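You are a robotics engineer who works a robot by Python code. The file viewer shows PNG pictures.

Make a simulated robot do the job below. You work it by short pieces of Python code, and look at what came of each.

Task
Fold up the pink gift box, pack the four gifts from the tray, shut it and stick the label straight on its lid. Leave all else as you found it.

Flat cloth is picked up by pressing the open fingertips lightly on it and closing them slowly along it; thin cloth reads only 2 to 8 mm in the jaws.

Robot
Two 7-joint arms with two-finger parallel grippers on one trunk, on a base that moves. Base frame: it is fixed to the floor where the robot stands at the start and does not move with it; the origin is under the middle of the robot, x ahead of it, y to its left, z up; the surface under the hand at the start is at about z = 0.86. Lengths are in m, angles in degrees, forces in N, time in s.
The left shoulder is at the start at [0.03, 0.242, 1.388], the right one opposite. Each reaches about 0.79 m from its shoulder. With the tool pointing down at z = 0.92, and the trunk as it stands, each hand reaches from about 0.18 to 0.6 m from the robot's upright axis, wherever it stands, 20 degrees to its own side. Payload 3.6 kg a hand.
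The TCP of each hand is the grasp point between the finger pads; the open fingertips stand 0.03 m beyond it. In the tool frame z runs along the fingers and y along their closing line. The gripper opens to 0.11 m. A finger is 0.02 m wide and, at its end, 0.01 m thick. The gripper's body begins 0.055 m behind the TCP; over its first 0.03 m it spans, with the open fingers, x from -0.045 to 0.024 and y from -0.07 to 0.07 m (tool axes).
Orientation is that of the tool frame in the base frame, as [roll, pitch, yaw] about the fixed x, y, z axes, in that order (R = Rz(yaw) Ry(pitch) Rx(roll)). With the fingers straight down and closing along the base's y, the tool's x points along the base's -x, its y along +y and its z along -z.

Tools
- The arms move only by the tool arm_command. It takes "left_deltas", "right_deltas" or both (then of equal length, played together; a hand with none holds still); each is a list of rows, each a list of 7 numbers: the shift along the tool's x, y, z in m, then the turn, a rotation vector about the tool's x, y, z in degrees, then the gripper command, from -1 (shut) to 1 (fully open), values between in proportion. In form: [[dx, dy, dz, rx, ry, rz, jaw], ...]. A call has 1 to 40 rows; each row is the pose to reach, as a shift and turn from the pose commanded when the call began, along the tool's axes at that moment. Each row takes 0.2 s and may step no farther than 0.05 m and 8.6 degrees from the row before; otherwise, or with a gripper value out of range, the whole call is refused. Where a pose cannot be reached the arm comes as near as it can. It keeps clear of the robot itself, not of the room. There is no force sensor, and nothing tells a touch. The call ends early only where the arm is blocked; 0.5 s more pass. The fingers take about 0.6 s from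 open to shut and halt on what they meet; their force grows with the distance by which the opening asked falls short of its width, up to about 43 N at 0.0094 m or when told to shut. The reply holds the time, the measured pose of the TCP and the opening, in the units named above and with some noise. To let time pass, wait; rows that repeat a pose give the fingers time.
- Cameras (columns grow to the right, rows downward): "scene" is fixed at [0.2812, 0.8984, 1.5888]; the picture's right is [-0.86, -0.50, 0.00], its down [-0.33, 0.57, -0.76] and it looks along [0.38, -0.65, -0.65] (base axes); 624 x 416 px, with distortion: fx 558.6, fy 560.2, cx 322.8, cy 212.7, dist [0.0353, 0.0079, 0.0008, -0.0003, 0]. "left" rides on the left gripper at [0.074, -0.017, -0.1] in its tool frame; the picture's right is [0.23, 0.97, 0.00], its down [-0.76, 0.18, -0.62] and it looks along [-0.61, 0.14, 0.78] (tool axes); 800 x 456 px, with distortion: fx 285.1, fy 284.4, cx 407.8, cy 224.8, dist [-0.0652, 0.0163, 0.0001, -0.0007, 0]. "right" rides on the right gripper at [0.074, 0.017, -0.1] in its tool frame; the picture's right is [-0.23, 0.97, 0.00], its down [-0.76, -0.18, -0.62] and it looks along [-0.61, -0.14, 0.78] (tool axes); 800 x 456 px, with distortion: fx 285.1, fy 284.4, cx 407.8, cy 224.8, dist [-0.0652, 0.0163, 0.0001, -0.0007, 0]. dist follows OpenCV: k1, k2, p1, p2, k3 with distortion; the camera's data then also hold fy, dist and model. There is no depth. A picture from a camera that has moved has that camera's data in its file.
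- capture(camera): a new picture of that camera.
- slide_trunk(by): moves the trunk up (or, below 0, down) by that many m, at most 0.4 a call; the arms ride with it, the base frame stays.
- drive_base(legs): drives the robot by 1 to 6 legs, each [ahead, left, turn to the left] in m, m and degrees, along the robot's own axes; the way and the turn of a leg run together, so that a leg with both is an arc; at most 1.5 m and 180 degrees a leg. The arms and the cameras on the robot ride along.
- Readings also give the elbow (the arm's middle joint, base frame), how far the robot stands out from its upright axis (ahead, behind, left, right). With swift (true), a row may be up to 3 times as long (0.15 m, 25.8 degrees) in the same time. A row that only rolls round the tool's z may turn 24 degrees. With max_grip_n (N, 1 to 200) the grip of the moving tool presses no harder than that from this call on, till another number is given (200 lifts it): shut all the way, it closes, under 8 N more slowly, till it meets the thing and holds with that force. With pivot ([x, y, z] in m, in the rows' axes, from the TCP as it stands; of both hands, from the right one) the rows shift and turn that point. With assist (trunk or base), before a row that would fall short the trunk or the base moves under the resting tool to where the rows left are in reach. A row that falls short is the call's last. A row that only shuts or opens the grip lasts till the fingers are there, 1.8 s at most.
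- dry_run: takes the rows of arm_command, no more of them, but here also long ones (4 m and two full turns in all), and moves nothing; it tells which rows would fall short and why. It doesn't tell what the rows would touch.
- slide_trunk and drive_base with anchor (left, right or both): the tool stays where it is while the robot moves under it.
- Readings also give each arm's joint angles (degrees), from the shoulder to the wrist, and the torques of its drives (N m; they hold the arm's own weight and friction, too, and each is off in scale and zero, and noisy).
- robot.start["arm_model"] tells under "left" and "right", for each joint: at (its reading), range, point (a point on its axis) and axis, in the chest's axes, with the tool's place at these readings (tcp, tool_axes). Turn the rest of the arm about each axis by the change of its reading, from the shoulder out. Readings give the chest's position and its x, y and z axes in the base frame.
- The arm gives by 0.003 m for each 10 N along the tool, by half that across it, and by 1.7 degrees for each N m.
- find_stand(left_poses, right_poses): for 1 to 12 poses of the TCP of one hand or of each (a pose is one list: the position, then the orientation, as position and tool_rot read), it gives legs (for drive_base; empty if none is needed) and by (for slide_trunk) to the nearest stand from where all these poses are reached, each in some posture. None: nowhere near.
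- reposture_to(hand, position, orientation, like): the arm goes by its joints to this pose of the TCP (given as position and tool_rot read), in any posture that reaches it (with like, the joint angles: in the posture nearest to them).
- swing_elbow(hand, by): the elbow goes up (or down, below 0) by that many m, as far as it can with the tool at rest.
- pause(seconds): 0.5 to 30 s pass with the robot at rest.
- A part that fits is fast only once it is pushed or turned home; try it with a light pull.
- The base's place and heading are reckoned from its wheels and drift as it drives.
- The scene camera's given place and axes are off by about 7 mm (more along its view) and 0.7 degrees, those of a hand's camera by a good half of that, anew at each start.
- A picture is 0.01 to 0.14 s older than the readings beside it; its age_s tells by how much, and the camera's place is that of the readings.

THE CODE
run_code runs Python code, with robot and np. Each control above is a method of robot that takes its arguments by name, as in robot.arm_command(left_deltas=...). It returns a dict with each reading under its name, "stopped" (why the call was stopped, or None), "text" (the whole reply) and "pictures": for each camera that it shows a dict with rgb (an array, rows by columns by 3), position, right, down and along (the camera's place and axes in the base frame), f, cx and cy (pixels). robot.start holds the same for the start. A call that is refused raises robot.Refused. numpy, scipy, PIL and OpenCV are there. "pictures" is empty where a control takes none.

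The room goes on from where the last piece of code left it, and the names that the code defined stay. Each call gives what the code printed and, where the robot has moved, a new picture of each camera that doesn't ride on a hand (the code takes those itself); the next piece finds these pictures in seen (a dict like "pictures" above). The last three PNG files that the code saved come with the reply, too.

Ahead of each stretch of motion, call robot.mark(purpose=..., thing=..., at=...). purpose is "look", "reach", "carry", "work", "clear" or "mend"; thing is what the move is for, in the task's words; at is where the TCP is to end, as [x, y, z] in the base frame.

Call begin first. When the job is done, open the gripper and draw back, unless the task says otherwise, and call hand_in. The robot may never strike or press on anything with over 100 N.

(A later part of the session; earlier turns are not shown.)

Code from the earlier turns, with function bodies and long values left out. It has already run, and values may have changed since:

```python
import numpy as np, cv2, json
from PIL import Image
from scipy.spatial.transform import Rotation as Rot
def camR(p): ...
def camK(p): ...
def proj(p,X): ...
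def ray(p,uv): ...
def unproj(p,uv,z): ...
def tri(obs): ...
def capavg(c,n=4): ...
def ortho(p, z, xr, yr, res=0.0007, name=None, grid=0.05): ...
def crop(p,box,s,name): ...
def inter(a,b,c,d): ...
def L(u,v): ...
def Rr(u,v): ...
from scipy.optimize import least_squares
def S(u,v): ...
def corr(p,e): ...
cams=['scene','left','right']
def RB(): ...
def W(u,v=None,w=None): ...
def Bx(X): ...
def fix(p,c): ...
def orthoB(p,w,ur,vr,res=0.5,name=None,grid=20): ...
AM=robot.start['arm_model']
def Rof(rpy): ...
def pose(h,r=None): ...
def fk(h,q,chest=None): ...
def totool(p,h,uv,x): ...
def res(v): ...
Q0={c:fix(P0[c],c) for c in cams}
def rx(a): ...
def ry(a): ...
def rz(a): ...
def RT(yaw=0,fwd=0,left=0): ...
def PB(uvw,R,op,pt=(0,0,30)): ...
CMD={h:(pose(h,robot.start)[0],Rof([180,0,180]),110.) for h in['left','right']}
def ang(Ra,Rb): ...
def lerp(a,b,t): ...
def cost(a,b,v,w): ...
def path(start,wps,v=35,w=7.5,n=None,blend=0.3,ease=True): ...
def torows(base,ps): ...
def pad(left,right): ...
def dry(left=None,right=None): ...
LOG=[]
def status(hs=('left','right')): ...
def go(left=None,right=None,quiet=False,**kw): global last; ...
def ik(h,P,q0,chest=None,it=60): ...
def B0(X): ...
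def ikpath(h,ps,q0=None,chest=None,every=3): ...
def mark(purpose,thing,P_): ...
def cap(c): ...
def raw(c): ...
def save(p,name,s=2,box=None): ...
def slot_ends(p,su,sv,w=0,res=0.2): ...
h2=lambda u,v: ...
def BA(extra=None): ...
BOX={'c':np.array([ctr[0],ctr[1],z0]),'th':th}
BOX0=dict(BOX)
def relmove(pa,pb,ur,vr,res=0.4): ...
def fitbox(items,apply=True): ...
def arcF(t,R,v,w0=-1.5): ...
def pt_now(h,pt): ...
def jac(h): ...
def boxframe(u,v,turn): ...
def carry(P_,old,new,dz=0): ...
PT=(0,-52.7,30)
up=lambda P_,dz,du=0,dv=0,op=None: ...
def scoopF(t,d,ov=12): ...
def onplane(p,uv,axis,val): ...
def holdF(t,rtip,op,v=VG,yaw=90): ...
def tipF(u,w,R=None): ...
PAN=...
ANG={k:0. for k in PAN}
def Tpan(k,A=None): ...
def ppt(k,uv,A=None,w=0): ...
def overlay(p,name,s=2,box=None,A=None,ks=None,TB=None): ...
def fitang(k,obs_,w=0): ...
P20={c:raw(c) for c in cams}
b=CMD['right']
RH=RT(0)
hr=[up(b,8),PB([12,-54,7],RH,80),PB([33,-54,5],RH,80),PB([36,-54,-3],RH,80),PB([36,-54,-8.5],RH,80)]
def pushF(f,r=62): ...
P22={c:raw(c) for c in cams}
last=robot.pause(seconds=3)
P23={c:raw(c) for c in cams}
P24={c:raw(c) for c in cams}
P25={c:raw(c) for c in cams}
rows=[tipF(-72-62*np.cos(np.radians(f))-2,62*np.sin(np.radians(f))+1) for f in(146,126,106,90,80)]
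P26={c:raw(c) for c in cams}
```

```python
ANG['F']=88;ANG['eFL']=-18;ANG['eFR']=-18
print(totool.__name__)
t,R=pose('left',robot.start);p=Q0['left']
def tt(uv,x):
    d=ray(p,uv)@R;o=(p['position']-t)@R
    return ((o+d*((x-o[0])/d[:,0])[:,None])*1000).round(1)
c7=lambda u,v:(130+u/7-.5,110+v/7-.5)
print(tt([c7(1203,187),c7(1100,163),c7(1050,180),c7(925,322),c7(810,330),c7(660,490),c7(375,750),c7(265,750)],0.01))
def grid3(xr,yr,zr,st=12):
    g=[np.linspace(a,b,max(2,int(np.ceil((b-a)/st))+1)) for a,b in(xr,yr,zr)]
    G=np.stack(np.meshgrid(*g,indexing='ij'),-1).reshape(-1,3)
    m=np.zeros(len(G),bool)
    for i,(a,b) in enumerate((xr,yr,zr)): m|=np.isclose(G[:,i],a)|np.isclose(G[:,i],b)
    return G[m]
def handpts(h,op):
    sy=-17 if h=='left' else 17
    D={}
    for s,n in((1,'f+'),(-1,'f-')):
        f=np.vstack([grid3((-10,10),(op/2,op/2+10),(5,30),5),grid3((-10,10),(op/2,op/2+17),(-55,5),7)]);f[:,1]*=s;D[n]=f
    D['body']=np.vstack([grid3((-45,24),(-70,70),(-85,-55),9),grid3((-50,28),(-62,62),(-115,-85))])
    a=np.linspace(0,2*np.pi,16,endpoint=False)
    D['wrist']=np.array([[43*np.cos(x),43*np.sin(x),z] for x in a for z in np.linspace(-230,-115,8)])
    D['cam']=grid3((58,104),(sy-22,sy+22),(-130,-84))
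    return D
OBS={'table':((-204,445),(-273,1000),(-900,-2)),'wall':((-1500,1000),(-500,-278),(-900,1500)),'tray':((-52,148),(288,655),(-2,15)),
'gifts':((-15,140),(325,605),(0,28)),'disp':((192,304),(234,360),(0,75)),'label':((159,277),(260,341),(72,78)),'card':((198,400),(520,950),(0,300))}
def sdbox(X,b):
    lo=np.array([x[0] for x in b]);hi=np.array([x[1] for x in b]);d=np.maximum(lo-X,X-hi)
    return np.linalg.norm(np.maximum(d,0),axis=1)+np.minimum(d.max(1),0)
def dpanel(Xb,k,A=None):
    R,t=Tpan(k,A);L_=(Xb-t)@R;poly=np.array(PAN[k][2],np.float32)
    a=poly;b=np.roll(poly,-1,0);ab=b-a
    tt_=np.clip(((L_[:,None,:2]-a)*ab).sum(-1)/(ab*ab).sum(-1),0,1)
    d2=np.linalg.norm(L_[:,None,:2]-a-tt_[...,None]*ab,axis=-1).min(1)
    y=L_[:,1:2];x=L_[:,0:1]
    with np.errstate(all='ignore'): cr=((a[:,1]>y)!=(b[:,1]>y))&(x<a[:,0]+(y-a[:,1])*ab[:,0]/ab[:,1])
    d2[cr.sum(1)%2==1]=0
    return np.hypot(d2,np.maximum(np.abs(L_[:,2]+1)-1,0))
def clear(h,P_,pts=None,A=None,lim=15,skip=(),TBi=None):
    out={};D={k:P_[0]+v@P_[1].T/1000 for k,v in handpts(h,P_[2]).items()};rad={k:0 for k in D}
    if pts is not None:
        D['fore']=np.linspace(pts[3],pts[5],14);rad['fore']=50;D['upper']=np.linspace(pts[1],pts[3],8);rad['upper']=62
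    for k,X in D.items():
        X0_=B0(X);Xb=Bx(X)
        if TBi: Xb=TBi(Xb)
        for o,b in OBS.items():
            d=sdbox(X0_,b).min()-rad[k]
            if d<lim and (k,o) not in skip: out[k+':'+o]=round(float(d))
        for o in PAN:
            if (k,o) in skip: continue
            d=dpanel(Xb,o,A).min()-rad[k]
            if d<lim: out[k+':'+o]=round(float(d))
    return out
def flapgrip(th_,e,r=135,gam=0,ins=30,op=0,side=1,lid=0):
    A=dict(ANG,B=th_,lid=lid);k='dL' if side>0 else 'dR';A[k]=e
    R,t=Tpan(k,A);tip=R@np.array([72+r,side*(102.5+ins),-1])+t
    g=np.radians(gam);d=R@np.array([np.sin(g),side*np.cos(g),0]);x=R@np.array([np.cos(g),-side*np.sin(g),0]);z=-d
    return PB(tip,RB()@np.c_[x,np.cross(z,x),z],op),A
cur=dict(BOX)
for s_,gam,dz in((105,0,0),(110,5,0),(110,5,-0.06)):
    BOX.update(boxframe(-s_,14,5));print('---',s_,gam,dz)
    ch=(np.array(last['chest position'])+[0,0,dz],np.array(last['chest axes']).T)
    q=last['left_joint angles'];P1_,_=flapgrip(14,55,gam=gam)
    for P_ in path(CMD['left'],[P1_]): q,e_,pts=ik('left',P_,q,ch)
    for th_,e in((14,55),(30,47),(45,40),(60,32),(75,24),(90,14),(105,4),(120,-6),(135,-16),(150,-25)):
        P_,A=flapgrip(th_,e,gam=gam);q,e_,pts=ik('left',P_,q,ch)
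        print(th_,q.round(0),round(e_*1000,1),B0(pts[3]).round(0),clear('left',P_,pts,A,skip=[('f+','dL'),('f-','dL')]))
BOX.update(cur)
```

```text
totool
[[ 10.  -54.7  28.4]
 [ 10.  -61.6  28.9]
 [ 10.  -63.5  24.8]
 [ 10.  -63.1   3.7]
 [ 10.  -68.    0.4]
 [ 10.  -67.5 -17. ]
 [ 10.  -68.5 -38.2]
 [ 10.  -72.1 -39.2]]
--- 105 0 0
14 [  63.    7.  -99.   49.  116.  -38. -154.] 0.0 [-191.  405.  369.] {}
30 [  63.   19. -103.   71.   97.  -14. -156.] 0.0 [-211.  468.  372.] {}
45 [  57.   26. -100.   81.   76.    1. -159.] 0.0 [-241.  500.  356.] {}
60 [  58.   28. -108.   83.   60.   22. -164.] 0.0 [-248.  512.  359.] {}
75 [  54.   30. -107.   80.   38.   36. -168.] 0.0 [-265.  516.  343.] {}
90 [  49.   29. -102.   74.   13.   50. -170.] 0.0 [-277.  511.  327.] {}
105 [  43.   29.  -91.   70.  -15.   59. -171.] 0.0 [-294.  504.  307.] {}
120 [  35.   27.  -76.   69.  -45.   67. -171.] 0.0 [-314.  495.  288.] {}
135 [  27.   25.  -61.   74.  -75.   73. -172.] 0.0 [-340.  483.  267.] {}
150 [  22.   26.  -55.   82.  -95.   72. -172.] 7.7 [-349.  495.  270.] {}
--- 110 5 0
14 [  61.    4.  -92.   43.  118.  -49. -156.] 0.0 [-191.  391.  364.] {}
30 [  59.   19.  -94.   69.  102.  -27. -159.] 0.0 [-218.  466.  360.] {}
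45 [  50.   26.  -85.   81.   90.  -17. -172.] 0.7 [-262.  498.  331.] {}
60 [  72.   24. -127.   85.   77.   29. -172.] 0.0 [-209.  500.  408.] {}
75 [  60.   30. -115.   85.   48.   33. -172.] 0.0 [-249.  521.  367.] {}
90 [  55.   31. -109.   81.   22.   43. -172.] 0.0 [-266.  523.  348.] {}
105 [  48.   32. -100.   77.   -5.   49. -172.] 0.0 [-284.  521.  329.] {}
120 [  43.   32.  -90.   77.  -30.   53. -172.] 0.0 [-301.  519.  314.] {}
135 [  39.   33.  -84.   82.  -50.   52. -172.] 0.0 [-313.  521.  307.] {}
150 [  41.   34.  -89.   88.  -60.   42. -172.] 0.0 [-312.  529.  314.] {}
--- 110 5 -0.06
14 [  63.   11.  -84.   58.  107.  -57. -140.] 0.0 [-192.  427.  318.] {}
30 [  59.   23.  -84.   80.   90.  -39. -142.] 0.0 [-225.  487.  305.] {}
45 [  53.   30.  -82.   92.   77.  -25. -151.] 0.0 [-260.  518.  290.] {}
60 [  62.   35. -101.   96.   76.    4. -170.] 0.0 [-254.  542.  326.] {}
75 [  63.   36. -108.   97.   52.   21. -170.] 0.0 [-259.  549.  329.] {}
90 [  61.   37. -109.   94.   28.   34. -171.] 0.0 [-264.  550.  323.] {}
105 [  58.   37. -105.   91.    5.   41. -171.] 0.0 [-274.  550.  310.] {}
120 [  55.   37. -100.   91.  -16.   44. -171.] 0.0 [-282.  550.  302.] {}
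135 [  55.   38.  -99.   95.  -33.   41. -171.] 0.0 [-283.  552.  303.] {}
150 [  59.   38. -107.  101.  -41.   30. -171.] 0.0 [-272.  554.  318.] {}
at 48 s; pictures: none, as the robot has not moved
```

```python
def handpts(h,op):
    sy=-17 if h=='left' else 17
    D={}
    for s,n in((1,'f+'),(-1,'f-')):
        f=np.vstack([grid3((-10,10),(op/2,op/2+10),(3,30),5),grid3((-10,10),(op/2,op/2+14),(-55,3),7)]);f[:,1]*=s;D[n]=f
    D['body']=np.vstack([grid3((-45,24),(-70,70),(-85,-55),9),grid3((-50,28),(-62,62),(-115,-85))])
    a=np.linspace(0,2*np.pi,16,endpoint=False)
    D['wrist']=np.array([[43*np.cos(x),43*np.sin(x),z] for x in a for z in np.linspace(-230,-115,8)])
    D['cam']=grid3((58,104),(sy-22,sy+22),(-130,-84))
    return D
def flapgrip(th_,e,r=135,gam=0,ins=30,op=0,side=1,lid=0,flip=-1):
    A=dict(ANG,B=th_,lid=lid);k='dL' if side>0 else 'dR';A[k]=e
    R,t=Tpan(k,A);tip=R@np.array([72+r,side*(102.5+ins),-1])+t
    g=np.radians(gam);d=R@np.array([np.sin(g),side*np.cos(g),0]);x=flip*R@np.array([np.cos(g),-side*np.sin(g),0]);z=-d
    return PB(tip,RB()@np.c_[x,np.cross(z,x),z],op),A
cur=dict(BOX)
TH=(14,22,30,45,60,75,90,105,120,135,150)
for s_,gam,dz,EE in((110,0,0,(50,40,28,10,3,0,-3,-8,-14,-20,-25)),(110,0,-0.06,(45,33,22,6,0,-3,-6,-10,-15,-20,-25)),(110,-10,-0.05,(45,33,22,6,0,-3,-6,-10,-15,-22,-30)),(110,8,-0.1,(40,28,18,4,0,-3,-6,-10,-13,-16,-20))):
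    BOX.update(boxframe(-s_,14,5));print('---',s_,gam,dz)
    ch=(np.array(last['chest position'])+[0,0,dz],np.array(last['chest axes']).T)
    q=last['left_joint angles'];P1_,_=flapgrip(14,EE[0],gam=gam)
    for P_ in path(CMD['left'],[P1_]): q,e_,pts=ik('left',P_,q,ch)
    for th_,e in zip(TH,EE):
        P_,A=flapgrip(th_,e,gam=gam);q,e_,pts=ik('left',P_,q,ch)
        print(th_,q.round(0),round(e_*1000,1),B0(pts[3]).round(0),clear('left',P_,pts,A,skip=[('f+','dL'),('f-','dL')]))
BOX.update(cur)
```

```text
--- 110 0 0
14 [ 42.   2. -48.  48.  86. -62.  22.] 0.0 [-240.  379.  301.] {}
22 [ 36.   6. -42.  53.  94. -59.   5.] 0.0 [-266.  395.  280.] {}
30 [ 34.   4. -33.  47. 110. -66. -19.] 0.0 [-275.  389.  273.] {}
45 [ 45.  -4. -20.  12. 132. -92. -53.] 2.7 [-214.  358.  327.] {}
60 [  39.   -2.  -18.   22.  134. -100.  -60.] 0.0 [-245.  368.  295.] {'cam:tray': 13}
75 [  29.    1.  -18.   43.  134. -101.  -65.] 0.0 [-292.  377.  260.] {'cam:tray': 13}
90 [  22.    3.  -17.   54.  133. -104.  -74.] 0.0 [-323.  379.  243.] {}
105 [  19.    4.  -17.   61.  131. -108.  -84.] 0.0 [-342.  380.  235.] {}
120 [  15.    4.  -18.   67.  127. -112.  -94.] 0.0 [-360.  380.  228.] {}
135 [  11.    4.  -18.   75.  119. -113. -104.] 0.0 [-383.  376.  221.] {}
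150 [   5.    3.  -16.   83.  108. -111. -117.] 0.0 [-414.  365.  215.] {}
--- 110 0 -0.06
14 [ 40.   5. -41.  60.  87. -73.  29.] 0.0 [-249.  395.  235.] {}
22 [ 35.   6. -34.  60.  98. -70.   9.] 0.0 [-271.  400.  218.] {}
30 [ 33.   5. -27.  55. 111. -75. -10.] 0.0 [-277.  394.  212.] {}
45 [ 36.   1. -20.  40. 129. -94. -33.] 0.0 [-259.  379.  224.] {}
60 [  33.    1.  -18.   46.  133. -101.  -43.] 0.0 [-274.  380.  212.] {'cam:tray': 9}
75 [  27.    3.  -17.   58.  133. -104.  -51.] 0.0 [-302.  382.  194.] {'cam:tray': 11}
90 [  22.    3.  -16.   68.  133. -107.  -59.] 0.0 [-327.  382.  181.] {}
105 [  17.    4.  -16.   75.  131. -111.  -69.] 0.0 [-348.  381.  173.] {}
120 [  14.    4.  -16.   82.  128. -116.  -79.] 0.0 [-367.  379.  166.] {}
135 [   9.    4.  -15.   89.  122. -119.  -89.] 0.0 [-391.  372.  159.] {}
150 [   3.    2.  -13.   96.  112. -120. -102.] 0.0 [-419.  357.  154.] {}
--- 110 -10 -0.05
14 [ 34.   9. -43.  68.  78. -58.  29.] 0.0 [-278.  408.  225.] {}
22 [ 29.   9. -37.  66.  96. -54.   3.] 0.0 [-300.  410.  211.] {}
30 [ 27.   6. -28.  59. 115. -62. -20.] 0.0 [-305.  396.  205.] {}
45 [ 33.   0. -19.  38. 137. -89. -43.] 0.0 [-273.  374.  222.] {'body:tray': 11, 'cam:table': 14, 'cam:tray': 9, 'cam:iL': 12, 'fore:gifts': 8}
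60 [  32.   -0.  -17.   37.  142. -101.  -53.] 0.0 [-274.  371.  221.] {'wrist:gifts': 8, 'cam:table': 3, 'cam:tray': -3, 'cam:iL': 8, 'fore:gifts': 5}
75 [  28.    1.  -16.   46.  144. -106.  -60.] 0.0 [-295.  373.  208.] {'cam:table': 3, 'cam:tray': -3, 'cam:iL': 7, 'fore:gifts': 14}
90 [  24.    1.  -16.   54.  144. -112.  -68.] 0.0 [-313.  374.  197.] {'cam:table': 7, 'cam:tray': -4, 'cam:iL': 5}
105 [  21.    2.  -16.   60.  143. -118.  -76.] 0.0 [-327.  375.  191.] {'cam:table': 5, 'cam:tray': -4, 'cam:iL': 4}
120 [  19.    3.  -17.   66.  140. -123.  -84.] 0.0 [-341.  376.  185.] {'cam:table': 10, 'cam:tray': -2, 'cam:iL': 9}
135 [  16.    3.  -18.   74.  133. -127.  -92.] 0.0 [-354.  375.  180.] {'cam:tray': 8}
150 [  12.    3.  -19.   83.  122. -129.  -99.] 0.0 [-374.  368.  173.] {}
--- 110 8 -0.1
14 [ 46.   2. -34.  52.  97. -89.  29.] 0.0 [-224.  383.  218.] {}
22 [ 41.   3. -28.  54. 105. -88.  13.] 0.0 [-242.  389.  201.] {}
30 [ 39.   2. -23.  51. 113. -92.  -1.] 0.0 [-248.  386.  195.] {}
45 [  39.    0.  -17.   45.  125. -103.  -20.] 0.0 [-245.  380.  196.] {}
60 [  33.    2.  -16.   59.  126. -105.  -27.] 0.0 [-273.  383.  173.] {}
75 [  27.    3.  -15.   72.  125. -107.  -35.] 0.0 [-302.  383.  155.] {}
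90 [  21.    3.  -14.   83.  124. -109.  -44.] 0.0 [-330.  381.  140.] {}
105 [  16.    3.  -13.   91.  123. -113.  -54.] 0.0 [-355.  377.  130.] {}
120 [  10.    2.  -12.   99.  120. -116.  -66.] 0.0 [-386.  367.  120.] {}
135 [   3.    0.  -10.  105.  114. -118.  -80.] 0.0 [-420.  350.  113.] {}
150 [  -4.   -3.   -8.  110.  107. -120.  -97.] 0.0 [-453.  326.  112.] {}
at 48 s; pictures: none, as the robot has not moved
```

```python
fitbox([(fix(P26['left'],'left'),'LF LB'),(fix(P26['scene'],'scene'),'LF LB'),(fix(P26['right'],'right'),'RB LB')],False)
fitbox([(fix(P26['left'],'left'),'LF LB'),(fix(P26['scene'],'scene'),'LF LB')])
cur=dict(BOX);NEW=boxframe(-110,14,5)
def gripF(w,op,v=-60): return PB([-73-w*np.tan(np.radians(2)),v,w],RT(90,fwd=2),op)
# left waiting pose, in the new frame
BOX.update(NEW)
Pw,_=flapgrip(0,42,gam=3,op=76);Pw=(Pw[0]+[0,0,0.045]-0.075*Pw[1][:,2],Pw[1],76.)
BOX.update(cur)
a=CMD['left'];b=CMD['right']
Pw_hi=(Pw[0]+[0,0,0.07],Pw[1],Pw[2])
hl=path(a,[up(a,45,-8),Pw_hi])
hr=path(b,[up(b,50),PB([-5,-60,95],RT(45),60),gripF(90,44)],n=len(hl))
print(len(hl),dry(hl,hr));ikpath('left',hl);ikpath('right',hr)
for P_ in hl[::2]: print(clear('left',P_,lim=10))
for P_ in hr[::2]: print('R',clear('right',P_,lim=10))
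```

```text
LF [-59.  -20.5 107.3]
LB [ 25.6  54.7 106.7]
LF [-50.6 -23.3 109.1]
LB [ 25.6  54.6 108.6]
RB [  24.2   57.5 -106.5]
LB [ 25.5  54.5 105.9]
centre(B0) [-73.2   3.2   0. ] turn -3.37 resid 7.8
LF [-59.  -20.5 107.3]
LB [ 25.6  54.7 106.7]
LF [-50.6 -23.3 109.1]
LB [ 25.6  54.6 108.6]
centre(B0) [-74.8   3.9   0. ] turn -3.99 resid 7.7
18 every row is in reach
left 2 [  43.    6.  -80.  104.   63. -116.   29.] 0.0 elb [-250.  389.  293.] wr [-169.  114.  335.]
left 5 [  44.    9.  -68.   98.   75. -111.   32.] 0.0 elb [-245.  407.  301.] wr [-100.  162.  353.]
left 8 [  45.   10.  -58.   89.   86. -107.   34.] 0.0 elb [-240.  419.  310.] wr [-37. 217. 358.]
left 11 [  47.   10.  -50.   77.   96. -103.   37.] 0.0 elb [-231.  423.  320.] wr [ 16. 276. 354.]
left 14 [  50.    9.  -43.   62.  105. -100.   39.] 0.0 elb [-219.  421.  335.] wr [ 57. 334. 343.]
left 17 [ 54.   7. -38.  47. 110. -98.  41.] 0.0 elb [-204.  416.  352.] wr [ 82. 377. 331.]
right 2 [  4.   2.  -4. 104. 132. 135. 142.] 0.0 elb [-323. -128.  215.] wr [-49. -54. 268.]
right 5 [  3.  10. -11. 110. 135. 142. 129.] 0.0 elb [-321. -169.  218.] wr [-65. -55. 290.]
right 8 [  3.  18. -17. 117. 140. 146. 118.] 0.0 elb [-315. -205.  226.] wr [-82. -55. 308.]
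right 11 [  1.  22. -21. 122. 144. 145. 109.] 0.0 elb [-322. -230.  233.] wr [-108.  -53.  313.]
right 14 [ -2.  26. -25. 127. 148. 141. 101.] 0.0 elb [-335. -250.  238.] wr [-138.  -51.  311.]
right 17 [ -4.  29. -28. 130. 150. 137.  94.] 0.0 elb [-344. -266.  245.] wr [-163.  -50.  310.]
{}
{}
{}
{}
{}
{}
{}
{}
{}
R {'f+:table': 8, 'f+:base': 6, 'f-:table': 8, 'f-:base': 6, 'f-:oR': 10}
R {}
R {}
R {}
R {}
R {}
R {}
R {}
R {}
at 48 s; pictures: scene
```

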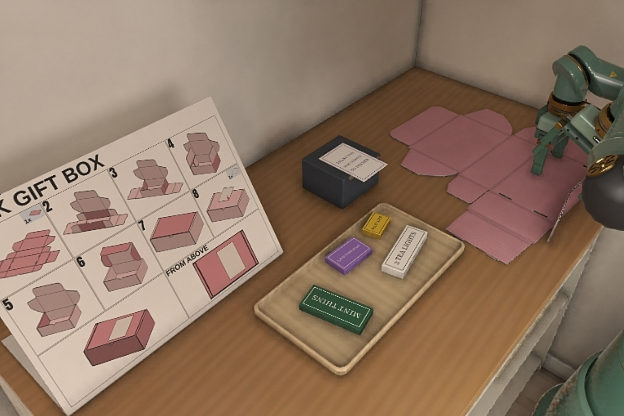

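```python
BOX.update(boxframe(-73.3,3.2,-3.95));cur=dict(BOX)
hl=path(a,[up(a,45,-8),Pw_hi])
hr=path(b,[up(b,50),PB([-5,-60,95],RT(45),60),gripF(90,44)],n=len(hl))
mark('reach','pink gift box: front wall and lid flap',hr[-1])
go(hl[:10],hr[:10])
el=B0(last['right_elbow'])[1]
if el>-165:
    go(hl[10:],hr[10:])
P27={c:raw(c) for c in cams}
overlay(fix(P27['left'],'left'),'l.png');overlay(fix(P27['right'],'right'),'r.png');
```

```text
left: tip [ 50.8 157.5 153.4] err(mm,box) [1.3 0.9 0.2] rot err [ 0.06 -0.12  0.07] open 89.6/89.9 elbow0 [-233.  427.  314.]
   q [46.3, 11.1, -56.5, 85.8, 89.7, -104.4, 35.6] tq [13.03, 0.27, 5.49, 3.43, 0.18, 0.39, -0.13]
right: tip [-11.  -58.9  92.5] err(mm,box) [-0.8  0.8  0.8] rot err [ 0.01 -0.02  0.09] open 59.0/59.4 elbow0 [-317. -214.  229.]
   q [2.5, 18.6, -17.5, 119.0, 139.3, 147.7, 113.0] tq [5.44, 1.53, 1.98, 4.99, -0.01, -0.05, -0.04]
at 52 s; pictures: scene, l.png, r.png
```

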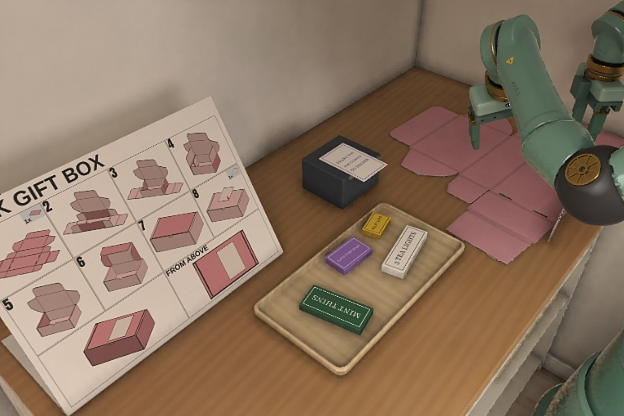

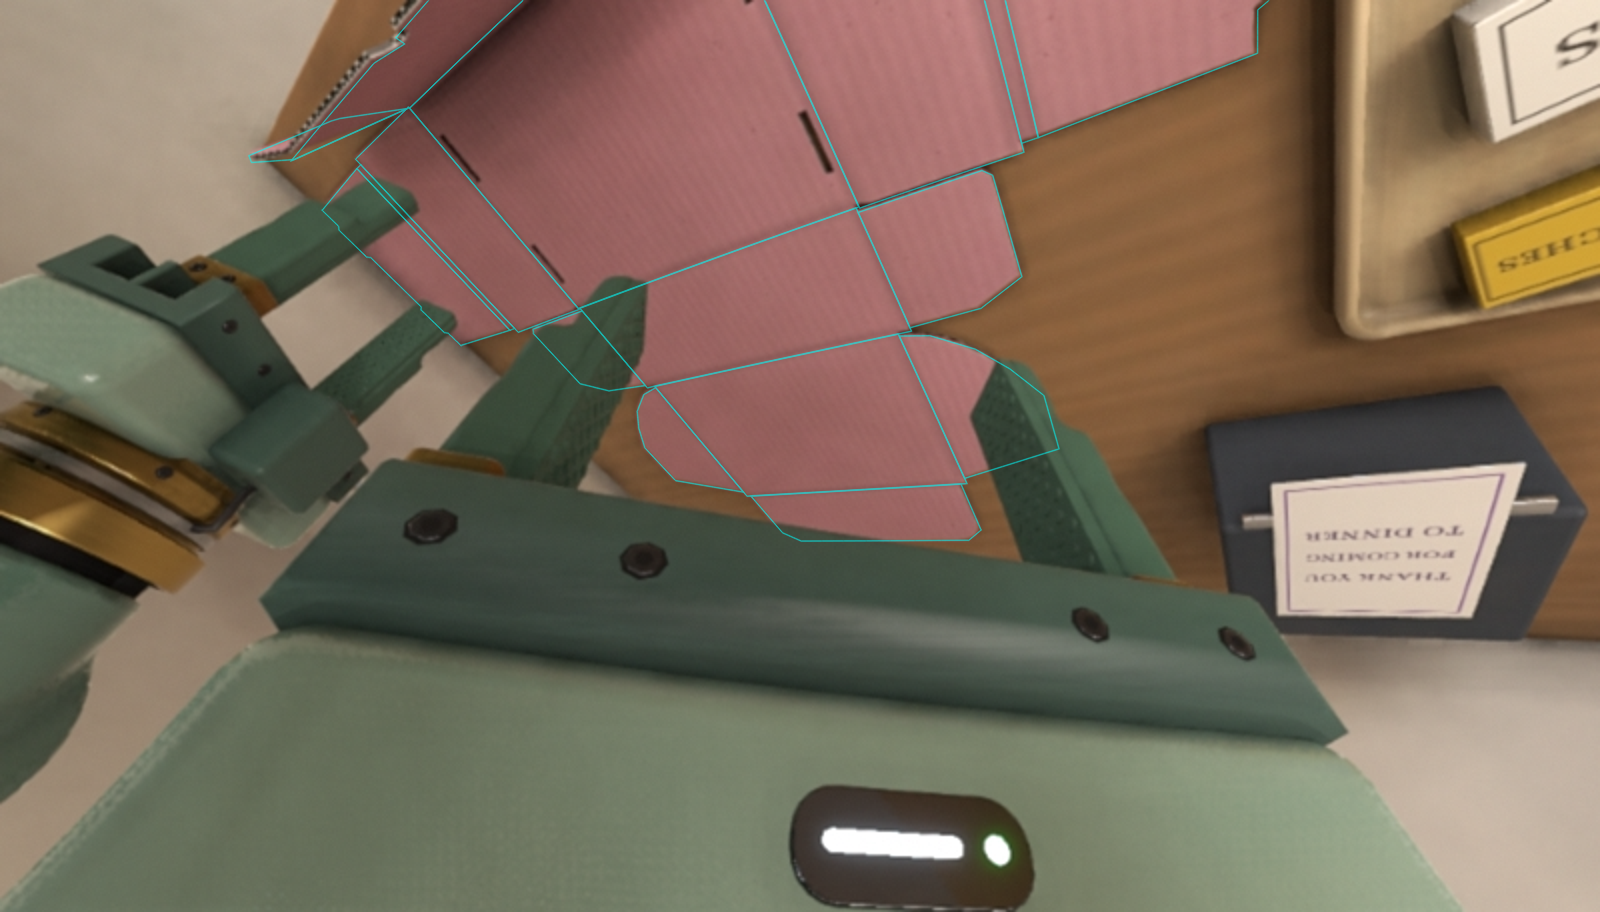

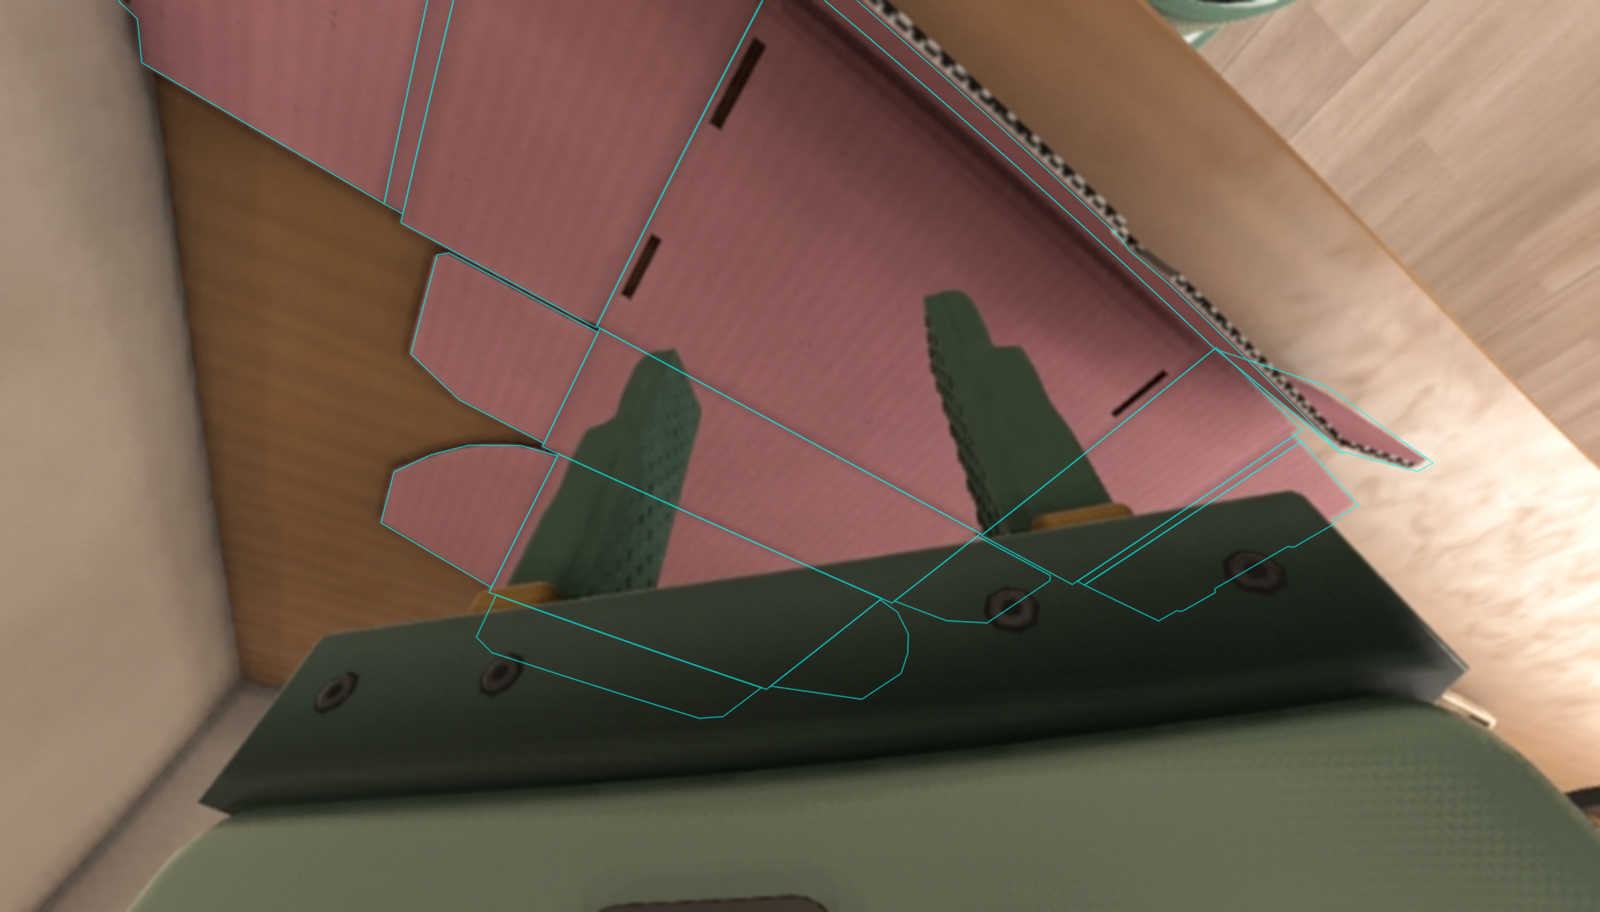

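```python
def ik_el(h,P_,q0,ev,chest=None,axis=1):
    "IK with the elbow's B0 coordinate driven to ev"
    q=np.array(q0,float);rg=np.array(AM[h]['range'])
    def r(x):
        t,R,pts,ax=fk(h,x,chest)
        return np.r_[(P_[0]-t)*1000,300*Rot.from_matrix(P_[1]@R.T).as_rotvec(),0.02*(B0(pts[3])[axis]-ev)]
    s=least_squares(r,np.clip(q,rg[:,0]+1.1,rg[:,1]-1.1),bounds=(rg[:,0]+1,rg[:,1]-1));t,R,pts,ax=fk(h,s.x,chest)
    return s.x,np.abs(s.fun[:6]).max(),pts
def jpath(h,q0,q1,n=8,A=None):
    for t_ in np.linspace(0,1,n):
        t,R,pts,ax=fk(h,np.array(q0)*(1-t_)+np.array(q1)*t_)
        print(Bx(t+R@[0,0,.03]).round(0),B0(pts[3]).round(0),clear(h,(t,R,CMD[h][2]),pts,A,lim=12))
tg=gripF(90,59.4)
for ev in(-130,-100,-70):
    q,e_,pts=ik_el('right',tg,last['right_joint angles'],ev);print(q.round(1),e_,B0(pts[3]).round(0))
q,e_,pts=ik_el('right',tg,last['right_joint angles'],-105);qR=q
jpath('right',last['right_joint angles'],q)
# what follows with the trunk 7 cm lower
ch=(np.array(last['chest position'])+[0,0,-0.07],np.array(last['chest axes']).T)
g0=gripF(20,0)
def rolled(P_,rho,lift=0,vp=-277):
    Rr_=RB()@rx(rho)@RB().T;c=W(0,vp,0);return (c+Rr_@(P_[0]-c)+[0,0,lift/1000],Rr_@P_[1],P_[2])
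BOX.update(NEW);g1=rolled(gripF(20,0),9,8);g2=gripF(20,0);g3=PB([-52,-60,-5],RT(90),50);g4=PB([-60,-60,92],RT(90),50);g5=PB([-175,-150,92],RT(90,fwd=0),50);g6=PB([-178,-150,20],RT(90,fwd=0),50)
BOX.update(cur)
q=ikpath('right',path(g0,[g1,g2,g3,g4,g5,g6],blend=0),qR,ch,every=2)
```

```text
[-13.8  -1.   -7.8 129.8 115.5 148.3  49.7] 2.220446049250313e-13 [-423. -130.  216.]
[-14.5  -7.   -4.4 129.8 111.7 146.6  44.1] 2.220446049250313e-13 [-431. -100.  219.]
[-14.8 -13.   -1.1 129.8 109.  143.7  39.6] 7.993605777301127e-12 [-437.  -70.  225.]
[-12. -61.  93.] [-319. -213.  226.] {'upper:wall': 3}
[-19. -54.  93.] [-334. -198.  220.] {}
[-26. -50.  92.] [-350. -183.  216.] {}
[-34. -48.  92.] [-366. -167.  213.] {}
[-43. -48.  92.] [-382. -152.  212.] {}
[-53. -50.  91.] [-399. -136.  213.] {}
[-64. -54.  91.] [-415. -121.  215.] {}
[-76. -60.  90.] [-430. -105.  218.] {}
right 1 [-16.   3.  -3. 139. 118. 162.  34.] 0.0 elb [-431. -157.  149.] wr [-179.  -86.  273.]
right 3 [-18. -13.  -2. 130. 113. 140.  35.] 0.0 elb [-454.  -75.  158.] wr [-175.  -52.  230.]
right 5 [-13. -12.  -2. 133.  95. 160.  17.] 0.0 elb [-429.  -71.  153.] wr [-160.  -51.  259.]
right 6 [-12. -23.   2. 137.  79. 164.  -1.] 14.1 elb [-427.  -17.  168.] wr [-166.  -52.  286.]
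right 7 [-14. -23.   2. 142.  75. 164.  -6.] 40.7 elb [-436.  -19.  169.] wr [-181.  -62.  299.]
right 8 [-17. -23.   6. 144.  78. 164.  -8.] 35.9 elb [-455.  -24.  172.] wr [-197.  -79.  291.]
right 9 [-21. -23.  10. 144.  83. 164. -10.] 47.0 elb [-473.  -29.  177.] wr [-209.  -97.  275.]
right 10 [-25. -23.  15. 144.  89. 164. -12.] 66.6 elb [-491.  -35.  182.] wr [-225. -119.  259.]
right 11 [-29. -23.  22. 144.  97. 164. -14.] 86.4 elb [-509.  -42.  189.] wr [-245. -146.  246.]
right 12 [-33. -20.  22. 144. 116. 148.   4.] 62.3 elb [-528.  -59.  195.] wr [-258. -152.  240.]
right 13 [-36. -21.  21. 144. 128. 133.  17.] 25.3 elb [-542.  -60.  204.] wr [-269. -151.  234.]
right 14 [-37. -21.  21. 144. 132. 128.  21.] 9.7 elb [-546.  -60.  206.] wr [-273. -151.  233.]
at 52 s; pictures: none, as the robot has not moved
```

```python
cp=np.array(last['chest position']);cR=np.array(last['chest axes']).T
def chest_at(f,dv=0.055,turn=-10.7):
    Rz_=rz(turn*f);return (Rz_@cp+f*dv*rz(np.degrees(BOX0['th']))[:,1],Rz_@cR)
q=qR;ql=last['left_joint angles']
for f in np.linspace(0,1,6):
    q,e_,pts=ik('right',tg,q,chest_at(f));ql,el_,pl_=ik('left',CMD['left'],ql,chest_at(f))
print(q.round(0),B0(pts[3]).round(0),B0(pts[1]).round(0),ql.round(0),B0(pl_[1]).round(0))
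ch=chest_at(1)
NEW=boxframe(-112,14,5)
BOX.update(NEW);g1=rolled(gripF(20,0),9,8);g2=gripF(20,0);g3=PB([-52,-60,-5],RT(90),50);g4=PB([-60,-60,92],RT(90),50);g5=PB([-175,-135,92],RT(90,fwd=0),50)
BOX.update(cur)
q=ikpath('right',path(tg,[g0,g1,g2,g3,g4,g5],blend=0),q,ch,every=2)
BOX.update(NEW)
Pg,_=flapgrip(-4.5,42,gam=0,op=76);Pg=(Pg[0]+[0,0,0.055],Pg[1],76.)
ql=ikpath('left',path(CMD['left'],[Pw,Pg],blend=0),ql,ch,every=2)
EE=(45,36,28,17,8,2,-3,-9,-14,-19,-23)
for th_,e in zip(TH,EE):
    P_,A=flapgrip(th_,e,gam=0);ql,e_,pts=ik('left',P_,ql,ch)
    print(th_,ql.round(0),round(e_*1000,1),B0(pts[3]).round(0),clear('left',P_,pts,A,skip=[('f+','dL'),('f-','dL')]))
BOX.update(cur)
```

```text
[ -8.  -2.  -6. 124. 115. 150.  36.] [-433.  -72.  212.] [-412.  -84.  524.] [  44.   16.  -56.   93.   86. -103.   46.] [-411.  400.  524.]
right 1 [-10.  -9.   0. 116. 126. 127.  44.] 0.0 elb [-445.  -35.  217.] wr [-159.  -51.  257.]
right 3 [-13.  -4.   3. 122. 135. 135.  34.] 0.0 elb [-464.  -65.  216.] wr [-181.  -87.  274.]
right 5 [-13. -10.   1. 113. 131. 119.  40.] 0.0 elb [-462.  -32.  219.] wr [-173.  -52.  227.]
right 7 [-10.  -6.  -2. 118. 123. 134.  34.] 0.0 elb [-448.  -49.  215.] wr [-163.  -51.  266.]
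right 9 [-11.   3.  -6. 129. 115. 155.  26.] 0.0 elb [-454.  -97.  214.] wr [-184.  -64.  312.]
right 11 [-23.   2.   4. 137. 124. 148.  23.] 0.0 elb [-514.  -96.  228.] wr [-237. -106.  312.]
right 13 [-30.  -0.  13. 141. 132. 141.  21.] 0.0 elb [-552.  -88.  244.] wr [-275. -136.  312.]
left 1 [ 42.  17. -51.  87.  89. -98.  44.] 0.0 elb [-198.  467.  305.] wr [  8. 266. 341.]
left 3 [ 41.  17. -46.  78.  94. -93.  43.] 0.0 elb [-201.  469.  303.] wr [ 37. 304. 317.]
left 5 [ 41.  16. -41.  68.  98. -89.  41.] 0.0 elb [-200.  465.  303.] wr [ 61. 341. 291.]
left 7 [ 42.  14. -36.  56. 103. -86.  39.] 0.0 elb [-193.  457.  306.] wr [ 81. 375. 263.]
left 9 [ 44.   5. -36.  40.  99. -78.  31.] 0.0 elb [-182.  407.  311.] wr [ 82. 331. 219.]
left 10 [ 45.   2. -36.  35.  99. -77.  28.] 0.0 elb [-178.  395.  315.] wr [ 82. 321. 210.]
14 [ 33.   9. -40.  60.  82. -60.  27.] 0.0 [-229.  431.  271.] {}
22 [ 27.  11. -35.  64.  90. -55.   9.] 0.0 [-254.  442.  256.] {}
30 [ 23.  10. -30.  64. 101. -56. -10.] 0.0 [-272.  442.  247.] {}
45 [ 19.   8. -22.  64. 116. -65. -36.] 0.0 [-292.  435.  237.] {}
60 [ 18.   7. -18.  62. 126. -76. -53.] 0.0 [-299.  429.  233.] {}
75 [ 15.   7. -17.  65. 129. -84. -65.] 0.0 [-311.  428.  229.] {}
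90 [ 12.   7. -16.  69. 129. -90. -76.] 0.0 [-326.  429.  224.] {}
105 [ 10.   7. -17.  73. 128. -95. -86.] 0.0 [-338.  431.  221.] {}
120 [  6.   7. -17.  79. 122. -97. -97.] 0.0 [-357.  432.  217.] {}
135 [   2.    7.  -17.   85.  114.  -98. -108.] 0.0 [-380.  429.  214.] {}
150 [  -3.    5.  -16.   90.  103.  -96. -122.] 0.0 [-410.  420.  212.] {}
at 52 s; pictures: none, as the robot has not moved
```

```python
p=cap('scene');save(p,'s.png',2)
save(cap('left'),'l.png',1.5);save(cap('right'),'r.png',1.5)
print(last['text'])
print(AM['right']['range'],AM['left']['range'])
```

```text
time_s: 51.5
left_position: [0.4319, -0.0154, 1.0446]
left_tool_rot: [-165.0, 15.7, 128.3]
left_opening: 0.0896
left_joint angles: [46.3, 11.1, -56.5, 85.8, 89.7, -104.4, 35.6]
left_joint torques: [13.03, 0.27, 5.49, 3.43, 0.18, 0.39, -0.13]
left_elbow: [0.2625, 0.28, 1.1776]
right_position: [0.3165, -0.2203, 0.9858]
right_tool_rot: [-179.8, 0.1, -147.2]
right_opening: 0.059
right_joint angles: [2.5, 18.6, -17.5, 119.0, 139.3, 147.7, 113.0]
right_joint torques: [5.44, 1.53, 1.98, 4.99, -0.01, -0.05, -0.04]
right_elbow: [0.0624, -0.335, 1.0918]
left joints allow a turn about the tool's z of: [200.0, -130.0]
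right joints allow a turn about the tool's z of: [90.0, -310.0]
trunk travel left (down, up): [-0.502, 0.261]
robot x, y, heading: [-0.0019, 0.0006, 0.1]
stands out: [0.495, 0.283, 0.35, 0.399]
chest position: [0.0089, -0.0005, 1.388]
chest axes: [[0.9996, 0.0, -0.0275], [0.0, 1.0, 0.0001], [0.0275, -0.0001, 0.9996]]
[[-66.0, 170.0], [-23.0, 147.0], [-147.0, 147.0], [2.0, 144.0], [-164.0, 164.0], [-164.0, 164.0], [-172.0, 172.0]] [[-66.0, 170.0], [-23.0, 147.0], [-147.0, 147.0], [2.0, 144.0], [-164.0, 164.0], [-164.0, 164.0], [-172.0, 172.0]]
at 52 s; pictures: s.png, l.png, r.png
```

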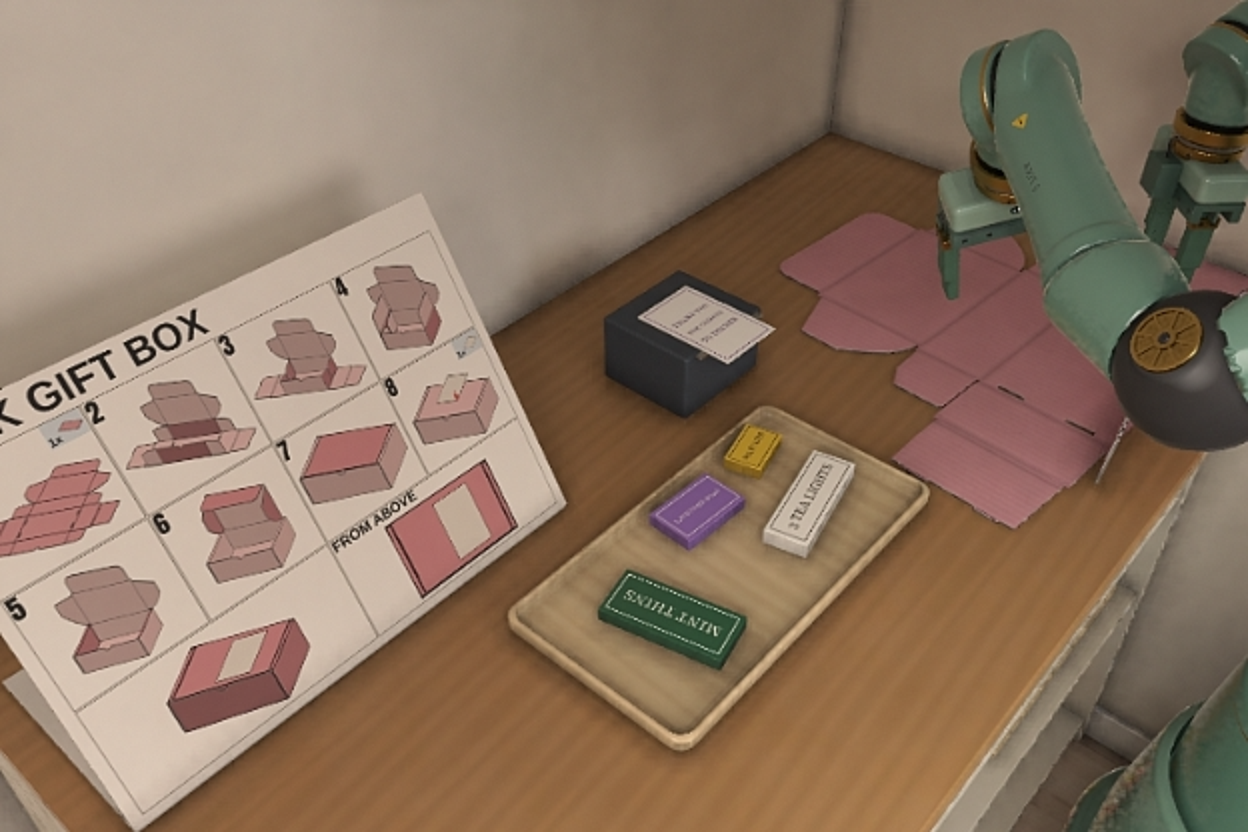

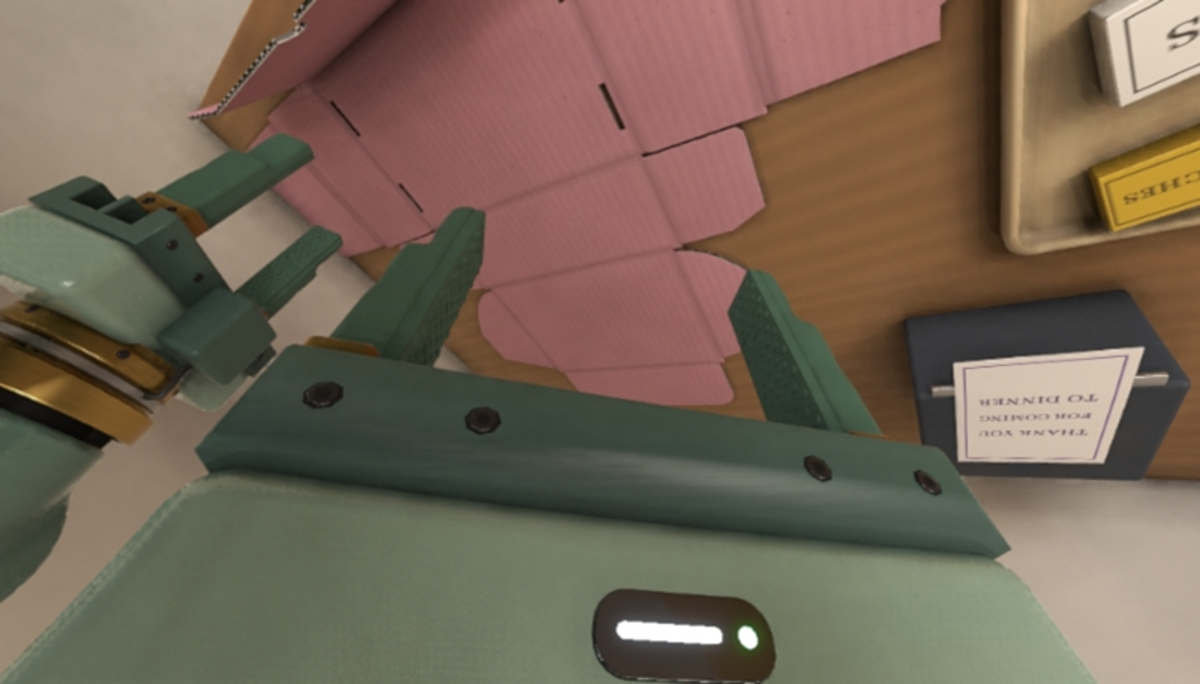

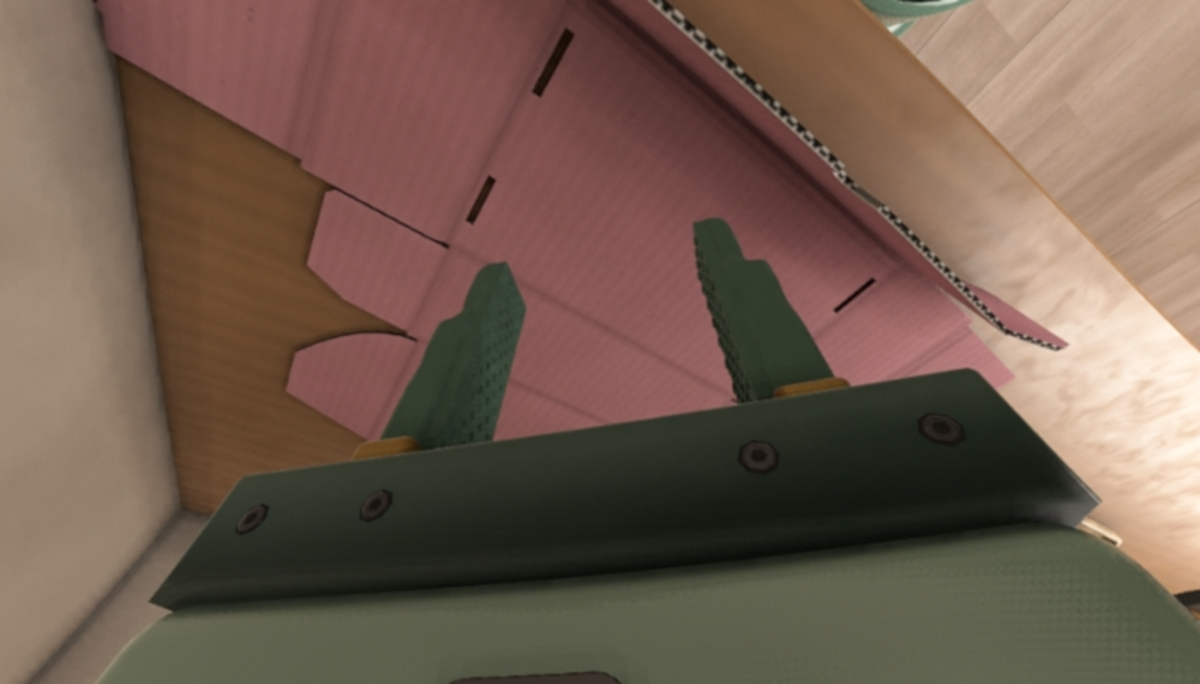

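```python
def rpy(R): return [round(float(x),3) for x in Rot.from_matrix(R).as_euler('xyz',degrees=True)]
tg=gripF(90,59.4)
jpath('right',last['right_joint angles'],qR,8)
mark('reach','front wall of the pink gift box',tg)
last=robot.reposture_to(hand='right',position=[float(x) for x in tg[0]],orientation=rpy(tg[1]),like=[float(x) for x in qR])
CMD['right']=tg;LOG.append(last['text']);print(last['stopped']);status()
print(last['chest position'],last['robot x, y, heading'],last['time_s'])
Pa={c:cap(c) for c in('left','right','scene')}
overlay(Pa['right'],'r.png',1.5);overlay(Pa['left'],'l.png',1.5)
```

```text
[-12. -61.  93.] [-319. -213.  226.] {'upper:wall': 3}
[-19. -54.  93.] [-334. -198.  220.] {}
[-26. -50.  92.] [-350. -183.  216.] {}
[-34. -48.  92.] [-366. -167.  213.] {}
[-43. -48.  92.] [-382. -152.  212.] {}
[-53. -50.  91.] [-399. -136.  213.] {}
[-64. -54.  91.] [-415. -121.  215.] {}
[-76. -60.  90.] [-430. -105.  218.] {}
Traceback (most recent call last):
  File "code52", line 5, in <module>
    last=robot.reposture_to(hand='right',position=[float(x) for x in tg[0]],orientation=rpy(tg[1]),like=[float(x) for x in qR])
Refused: it found no way there; nothing moved
at 52 s; pictures: scene
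```

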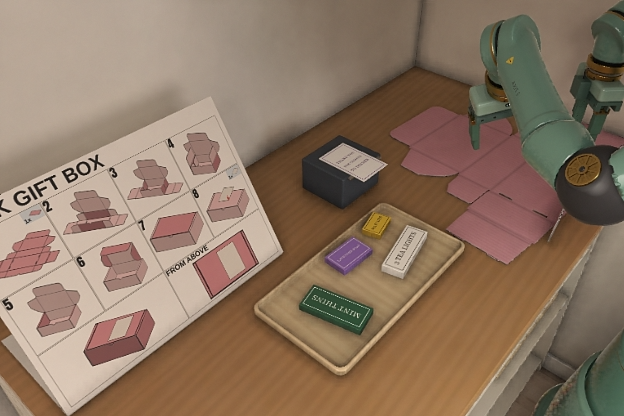

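```python
cp=np.array(last['chest position']);cR=np.array(last['chest axes']).T
ch=chest_at(1)
print(ch[0],B0(ch[0]))
for h in('right','left'):
    t,R,pts,ax=fk(h,last[h+'_joint angles'],ch);print(h,Bx(t+R@[0,0,.03]).round(0),'elb',B0(pts[3]).round(0),clear(h,(t,R,CMD[h][2]),pts))
for f in np.linspace(0,1,5):
    t,R,pts,ax=fk('right',last['right_joint angles'],chest_at(f));print(f,B0(pts[3]).round(0),B0(pts[5]).round(0))
t,R,pts,ax=fk('right',last['right_joint angles'],ch)
ps=path((t,R,59.4),[tg,gripF(20,0)])
q=ikpath('right',ps,last['right_joint angles'],ch,2)
print('anchored')
q=last['right_joint angles']
for f in np.linspace(0,1,9):
    q,e,pts=ik('right',CMD['right'],q,chest_at(f))
print(q.round(0),B0(pts[3]).round(0))
q=ikpath('right',path(CMD['right'],[tg,gripF(20,0)]),q,ch,2)
```

```text
[0.01875798 0.05191991 1.388     ] [-431.1000301  158.0953328  524.7      ]
right [-47. -70.  93.] elb [-379. -175.  226.] {}
left [ 52. 132. 154.] elb [-181.  436.  315.] {}
0.0 [-319. -213.  226.] [-91. -56. 313.]
0.25 [-333. -204.  226.] [-99. -58. 313.]
0.5 [-349. -195.  226.] [-108.  -60.  313.]
0.75 [-364. -185.  226.] [-117.  -62.  313.]
1.0 [-379. -175.  226.] [-127.  -63.  313.]
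right 1 [  2.  21. -20. 120. 143. 145. 107.] 0.0 elb [-382. -185.  230.] wr [-134.  -60.  313.]
right 3 [  2.  24. -23. 122. 147. 142.  99.] 0.0 elb [-384. -198.  234.] wr [-143.  -57.  312.]
right 5 [  2.  26. -25. 123. 151. 139.  90.] 0.0 elb [-385. -211.  239.] wr [-153.  -53.  310.]
right 7 [ -1.  26. -26. 121. 154. 130.  82.] 0.0 elb [-398. -209.  238.] wr [-160.  -51.  287.]
right 9 [ -4.  21. -23. 112. 155. 119.  82.] 0.0 elb [-416. -182.  227.] wr [-159.  -51.  240.]
anchored
[ 10.  18. -20. 111. 143. 145. 105.] [-342. -170.  232.]
right 1 [  8.  21. -22. 115. 146. 143. 100.] 0.0 elb [-353. -184.  233.] wr [-106.  -54.  311.]
right 3 [  5.  24. -25. 119. 150. 140.  92.] 0.0 elb [-367. -201.  237.] wr [-130.  -52.  311.]
right 5 [  2.  27. -27. 123. 153. 136.  85.] 0.0 elb [-383. -214.  241.] wr [-153.  -51.  307.]
right 7 [ -4.  22. -24. 115. 155. 122.  82.] 0.0 elb [-412. -189.  229.] wr [-159.  -51.  253.]
right 8 [ -4.  20. -23. 112. 155. 119.  82.] 0.0 elb [-417. -182.  227.] wr [-159.  -51.  240.]
at 52 s; pictures: none, as the robot has not moved
```

```python
Pa={c:cap(c) for c in('left','right','scene')}
fitbox([(Pa['right'],'RF RB'),(Pa['left'],'LB')],False)
t,R,pts,ax=fk('right',last['right_joint angles'],ch)
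robot.mark(purpose='reach',thing='front wall of the pink gift box',at=[round(float(x),4) for x in tg[0]])
before=last
last=robot.drive_base(legs=[[0.005,0.055,-10.7]]);LOG.append(last['text']);print(last['text'])
for h in('left','right'): CMD[h]=pose(h)+(CMD[h][2],)
status()
Pb={c:cap(c) for c in('left','right','scene')}
overlay(Pb['right'],'r.png',1.5);overlay(Pb['left'],'l.png',1.5)
```

```text
RF [ -51.8  -22.5 -107.4]
RB [  23.4   52.6 -107.4]
LB [ 22.5  51.6 106.3]
centre(B0) [-73.5   2.5   0. ] turn -3.67 resid 0.4
time_s: 52.7
left_position: [0.4309, -0.0401, 1.0464]
left_tool_rot: [-165.1, 15.8, 117.9]
left_opening: 0.0896
left_joint angles: [46.4, 11.1, -56.5, 85.9, 89.8, -104.5, 35.7]
left_joint torques: [13.11, -0.12, 5.81, 3.45, 0.28, 0.31, -0.13]
left_elbow: [0.3163, 0.277, 1.1784]
right_position: [0.2803, -0.2226, 0.9854]
right_tool_rot: [-179.6, 0.2, -157.7]
right_opening: 0.059
right_joint angles: [2.5, 18.6, -17.5, 119.0, 139.3, 147.7, 113.0]
right_joint torques: [5.99, 1.99, 1.96, 4.74, 0.06, -0.03, -0.03]
right_elbow: [0.0117, -0.2847, 1.0898]
trunk travel left (down, up): [-0.502, 0.261]
robot x, y, heading: [0.0119, 0.0568, -10.7]
stands out: [0.494, 0.283, 0.35, 0.4]
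chest position: [0.0209, 0.0508, 1.3881]
chest axes: [[0.983, -0.1816, -0.0275], [0.1817, 0.9834, 0.0009], [0.0268, -0.0059, 0.9996]]
left: tip [ 54.1 133.2 155.2] err(mm,box) [0. 0. 0.] rot err [0. 0. 0.] open 89.6/89.9 elbow0 [-180.  434.  315.]
   q [46.4, 11.1, -56.5, 85.9, 89.8, -104.5, 35.7] tq [13.11, -0.12, 5.81, 3.45, 0.28, 0.31, -0.13]
right: tip [-45.3 -70.3  92.1] err(mm,box) [0. 0. 0.] rot err [0. 0. 0.] open 59.0/59.4 elbow0 [-376. -174.  227.]
   q [2.5, 18.6, -17.5, 119.0, 139.3, 147.7, 113.0] tq [5.99, 1.99, 1.96, 4.74, 0.06, -0.03, -0.03]
at 53 s; pictures: scene, r.png, l.png
```

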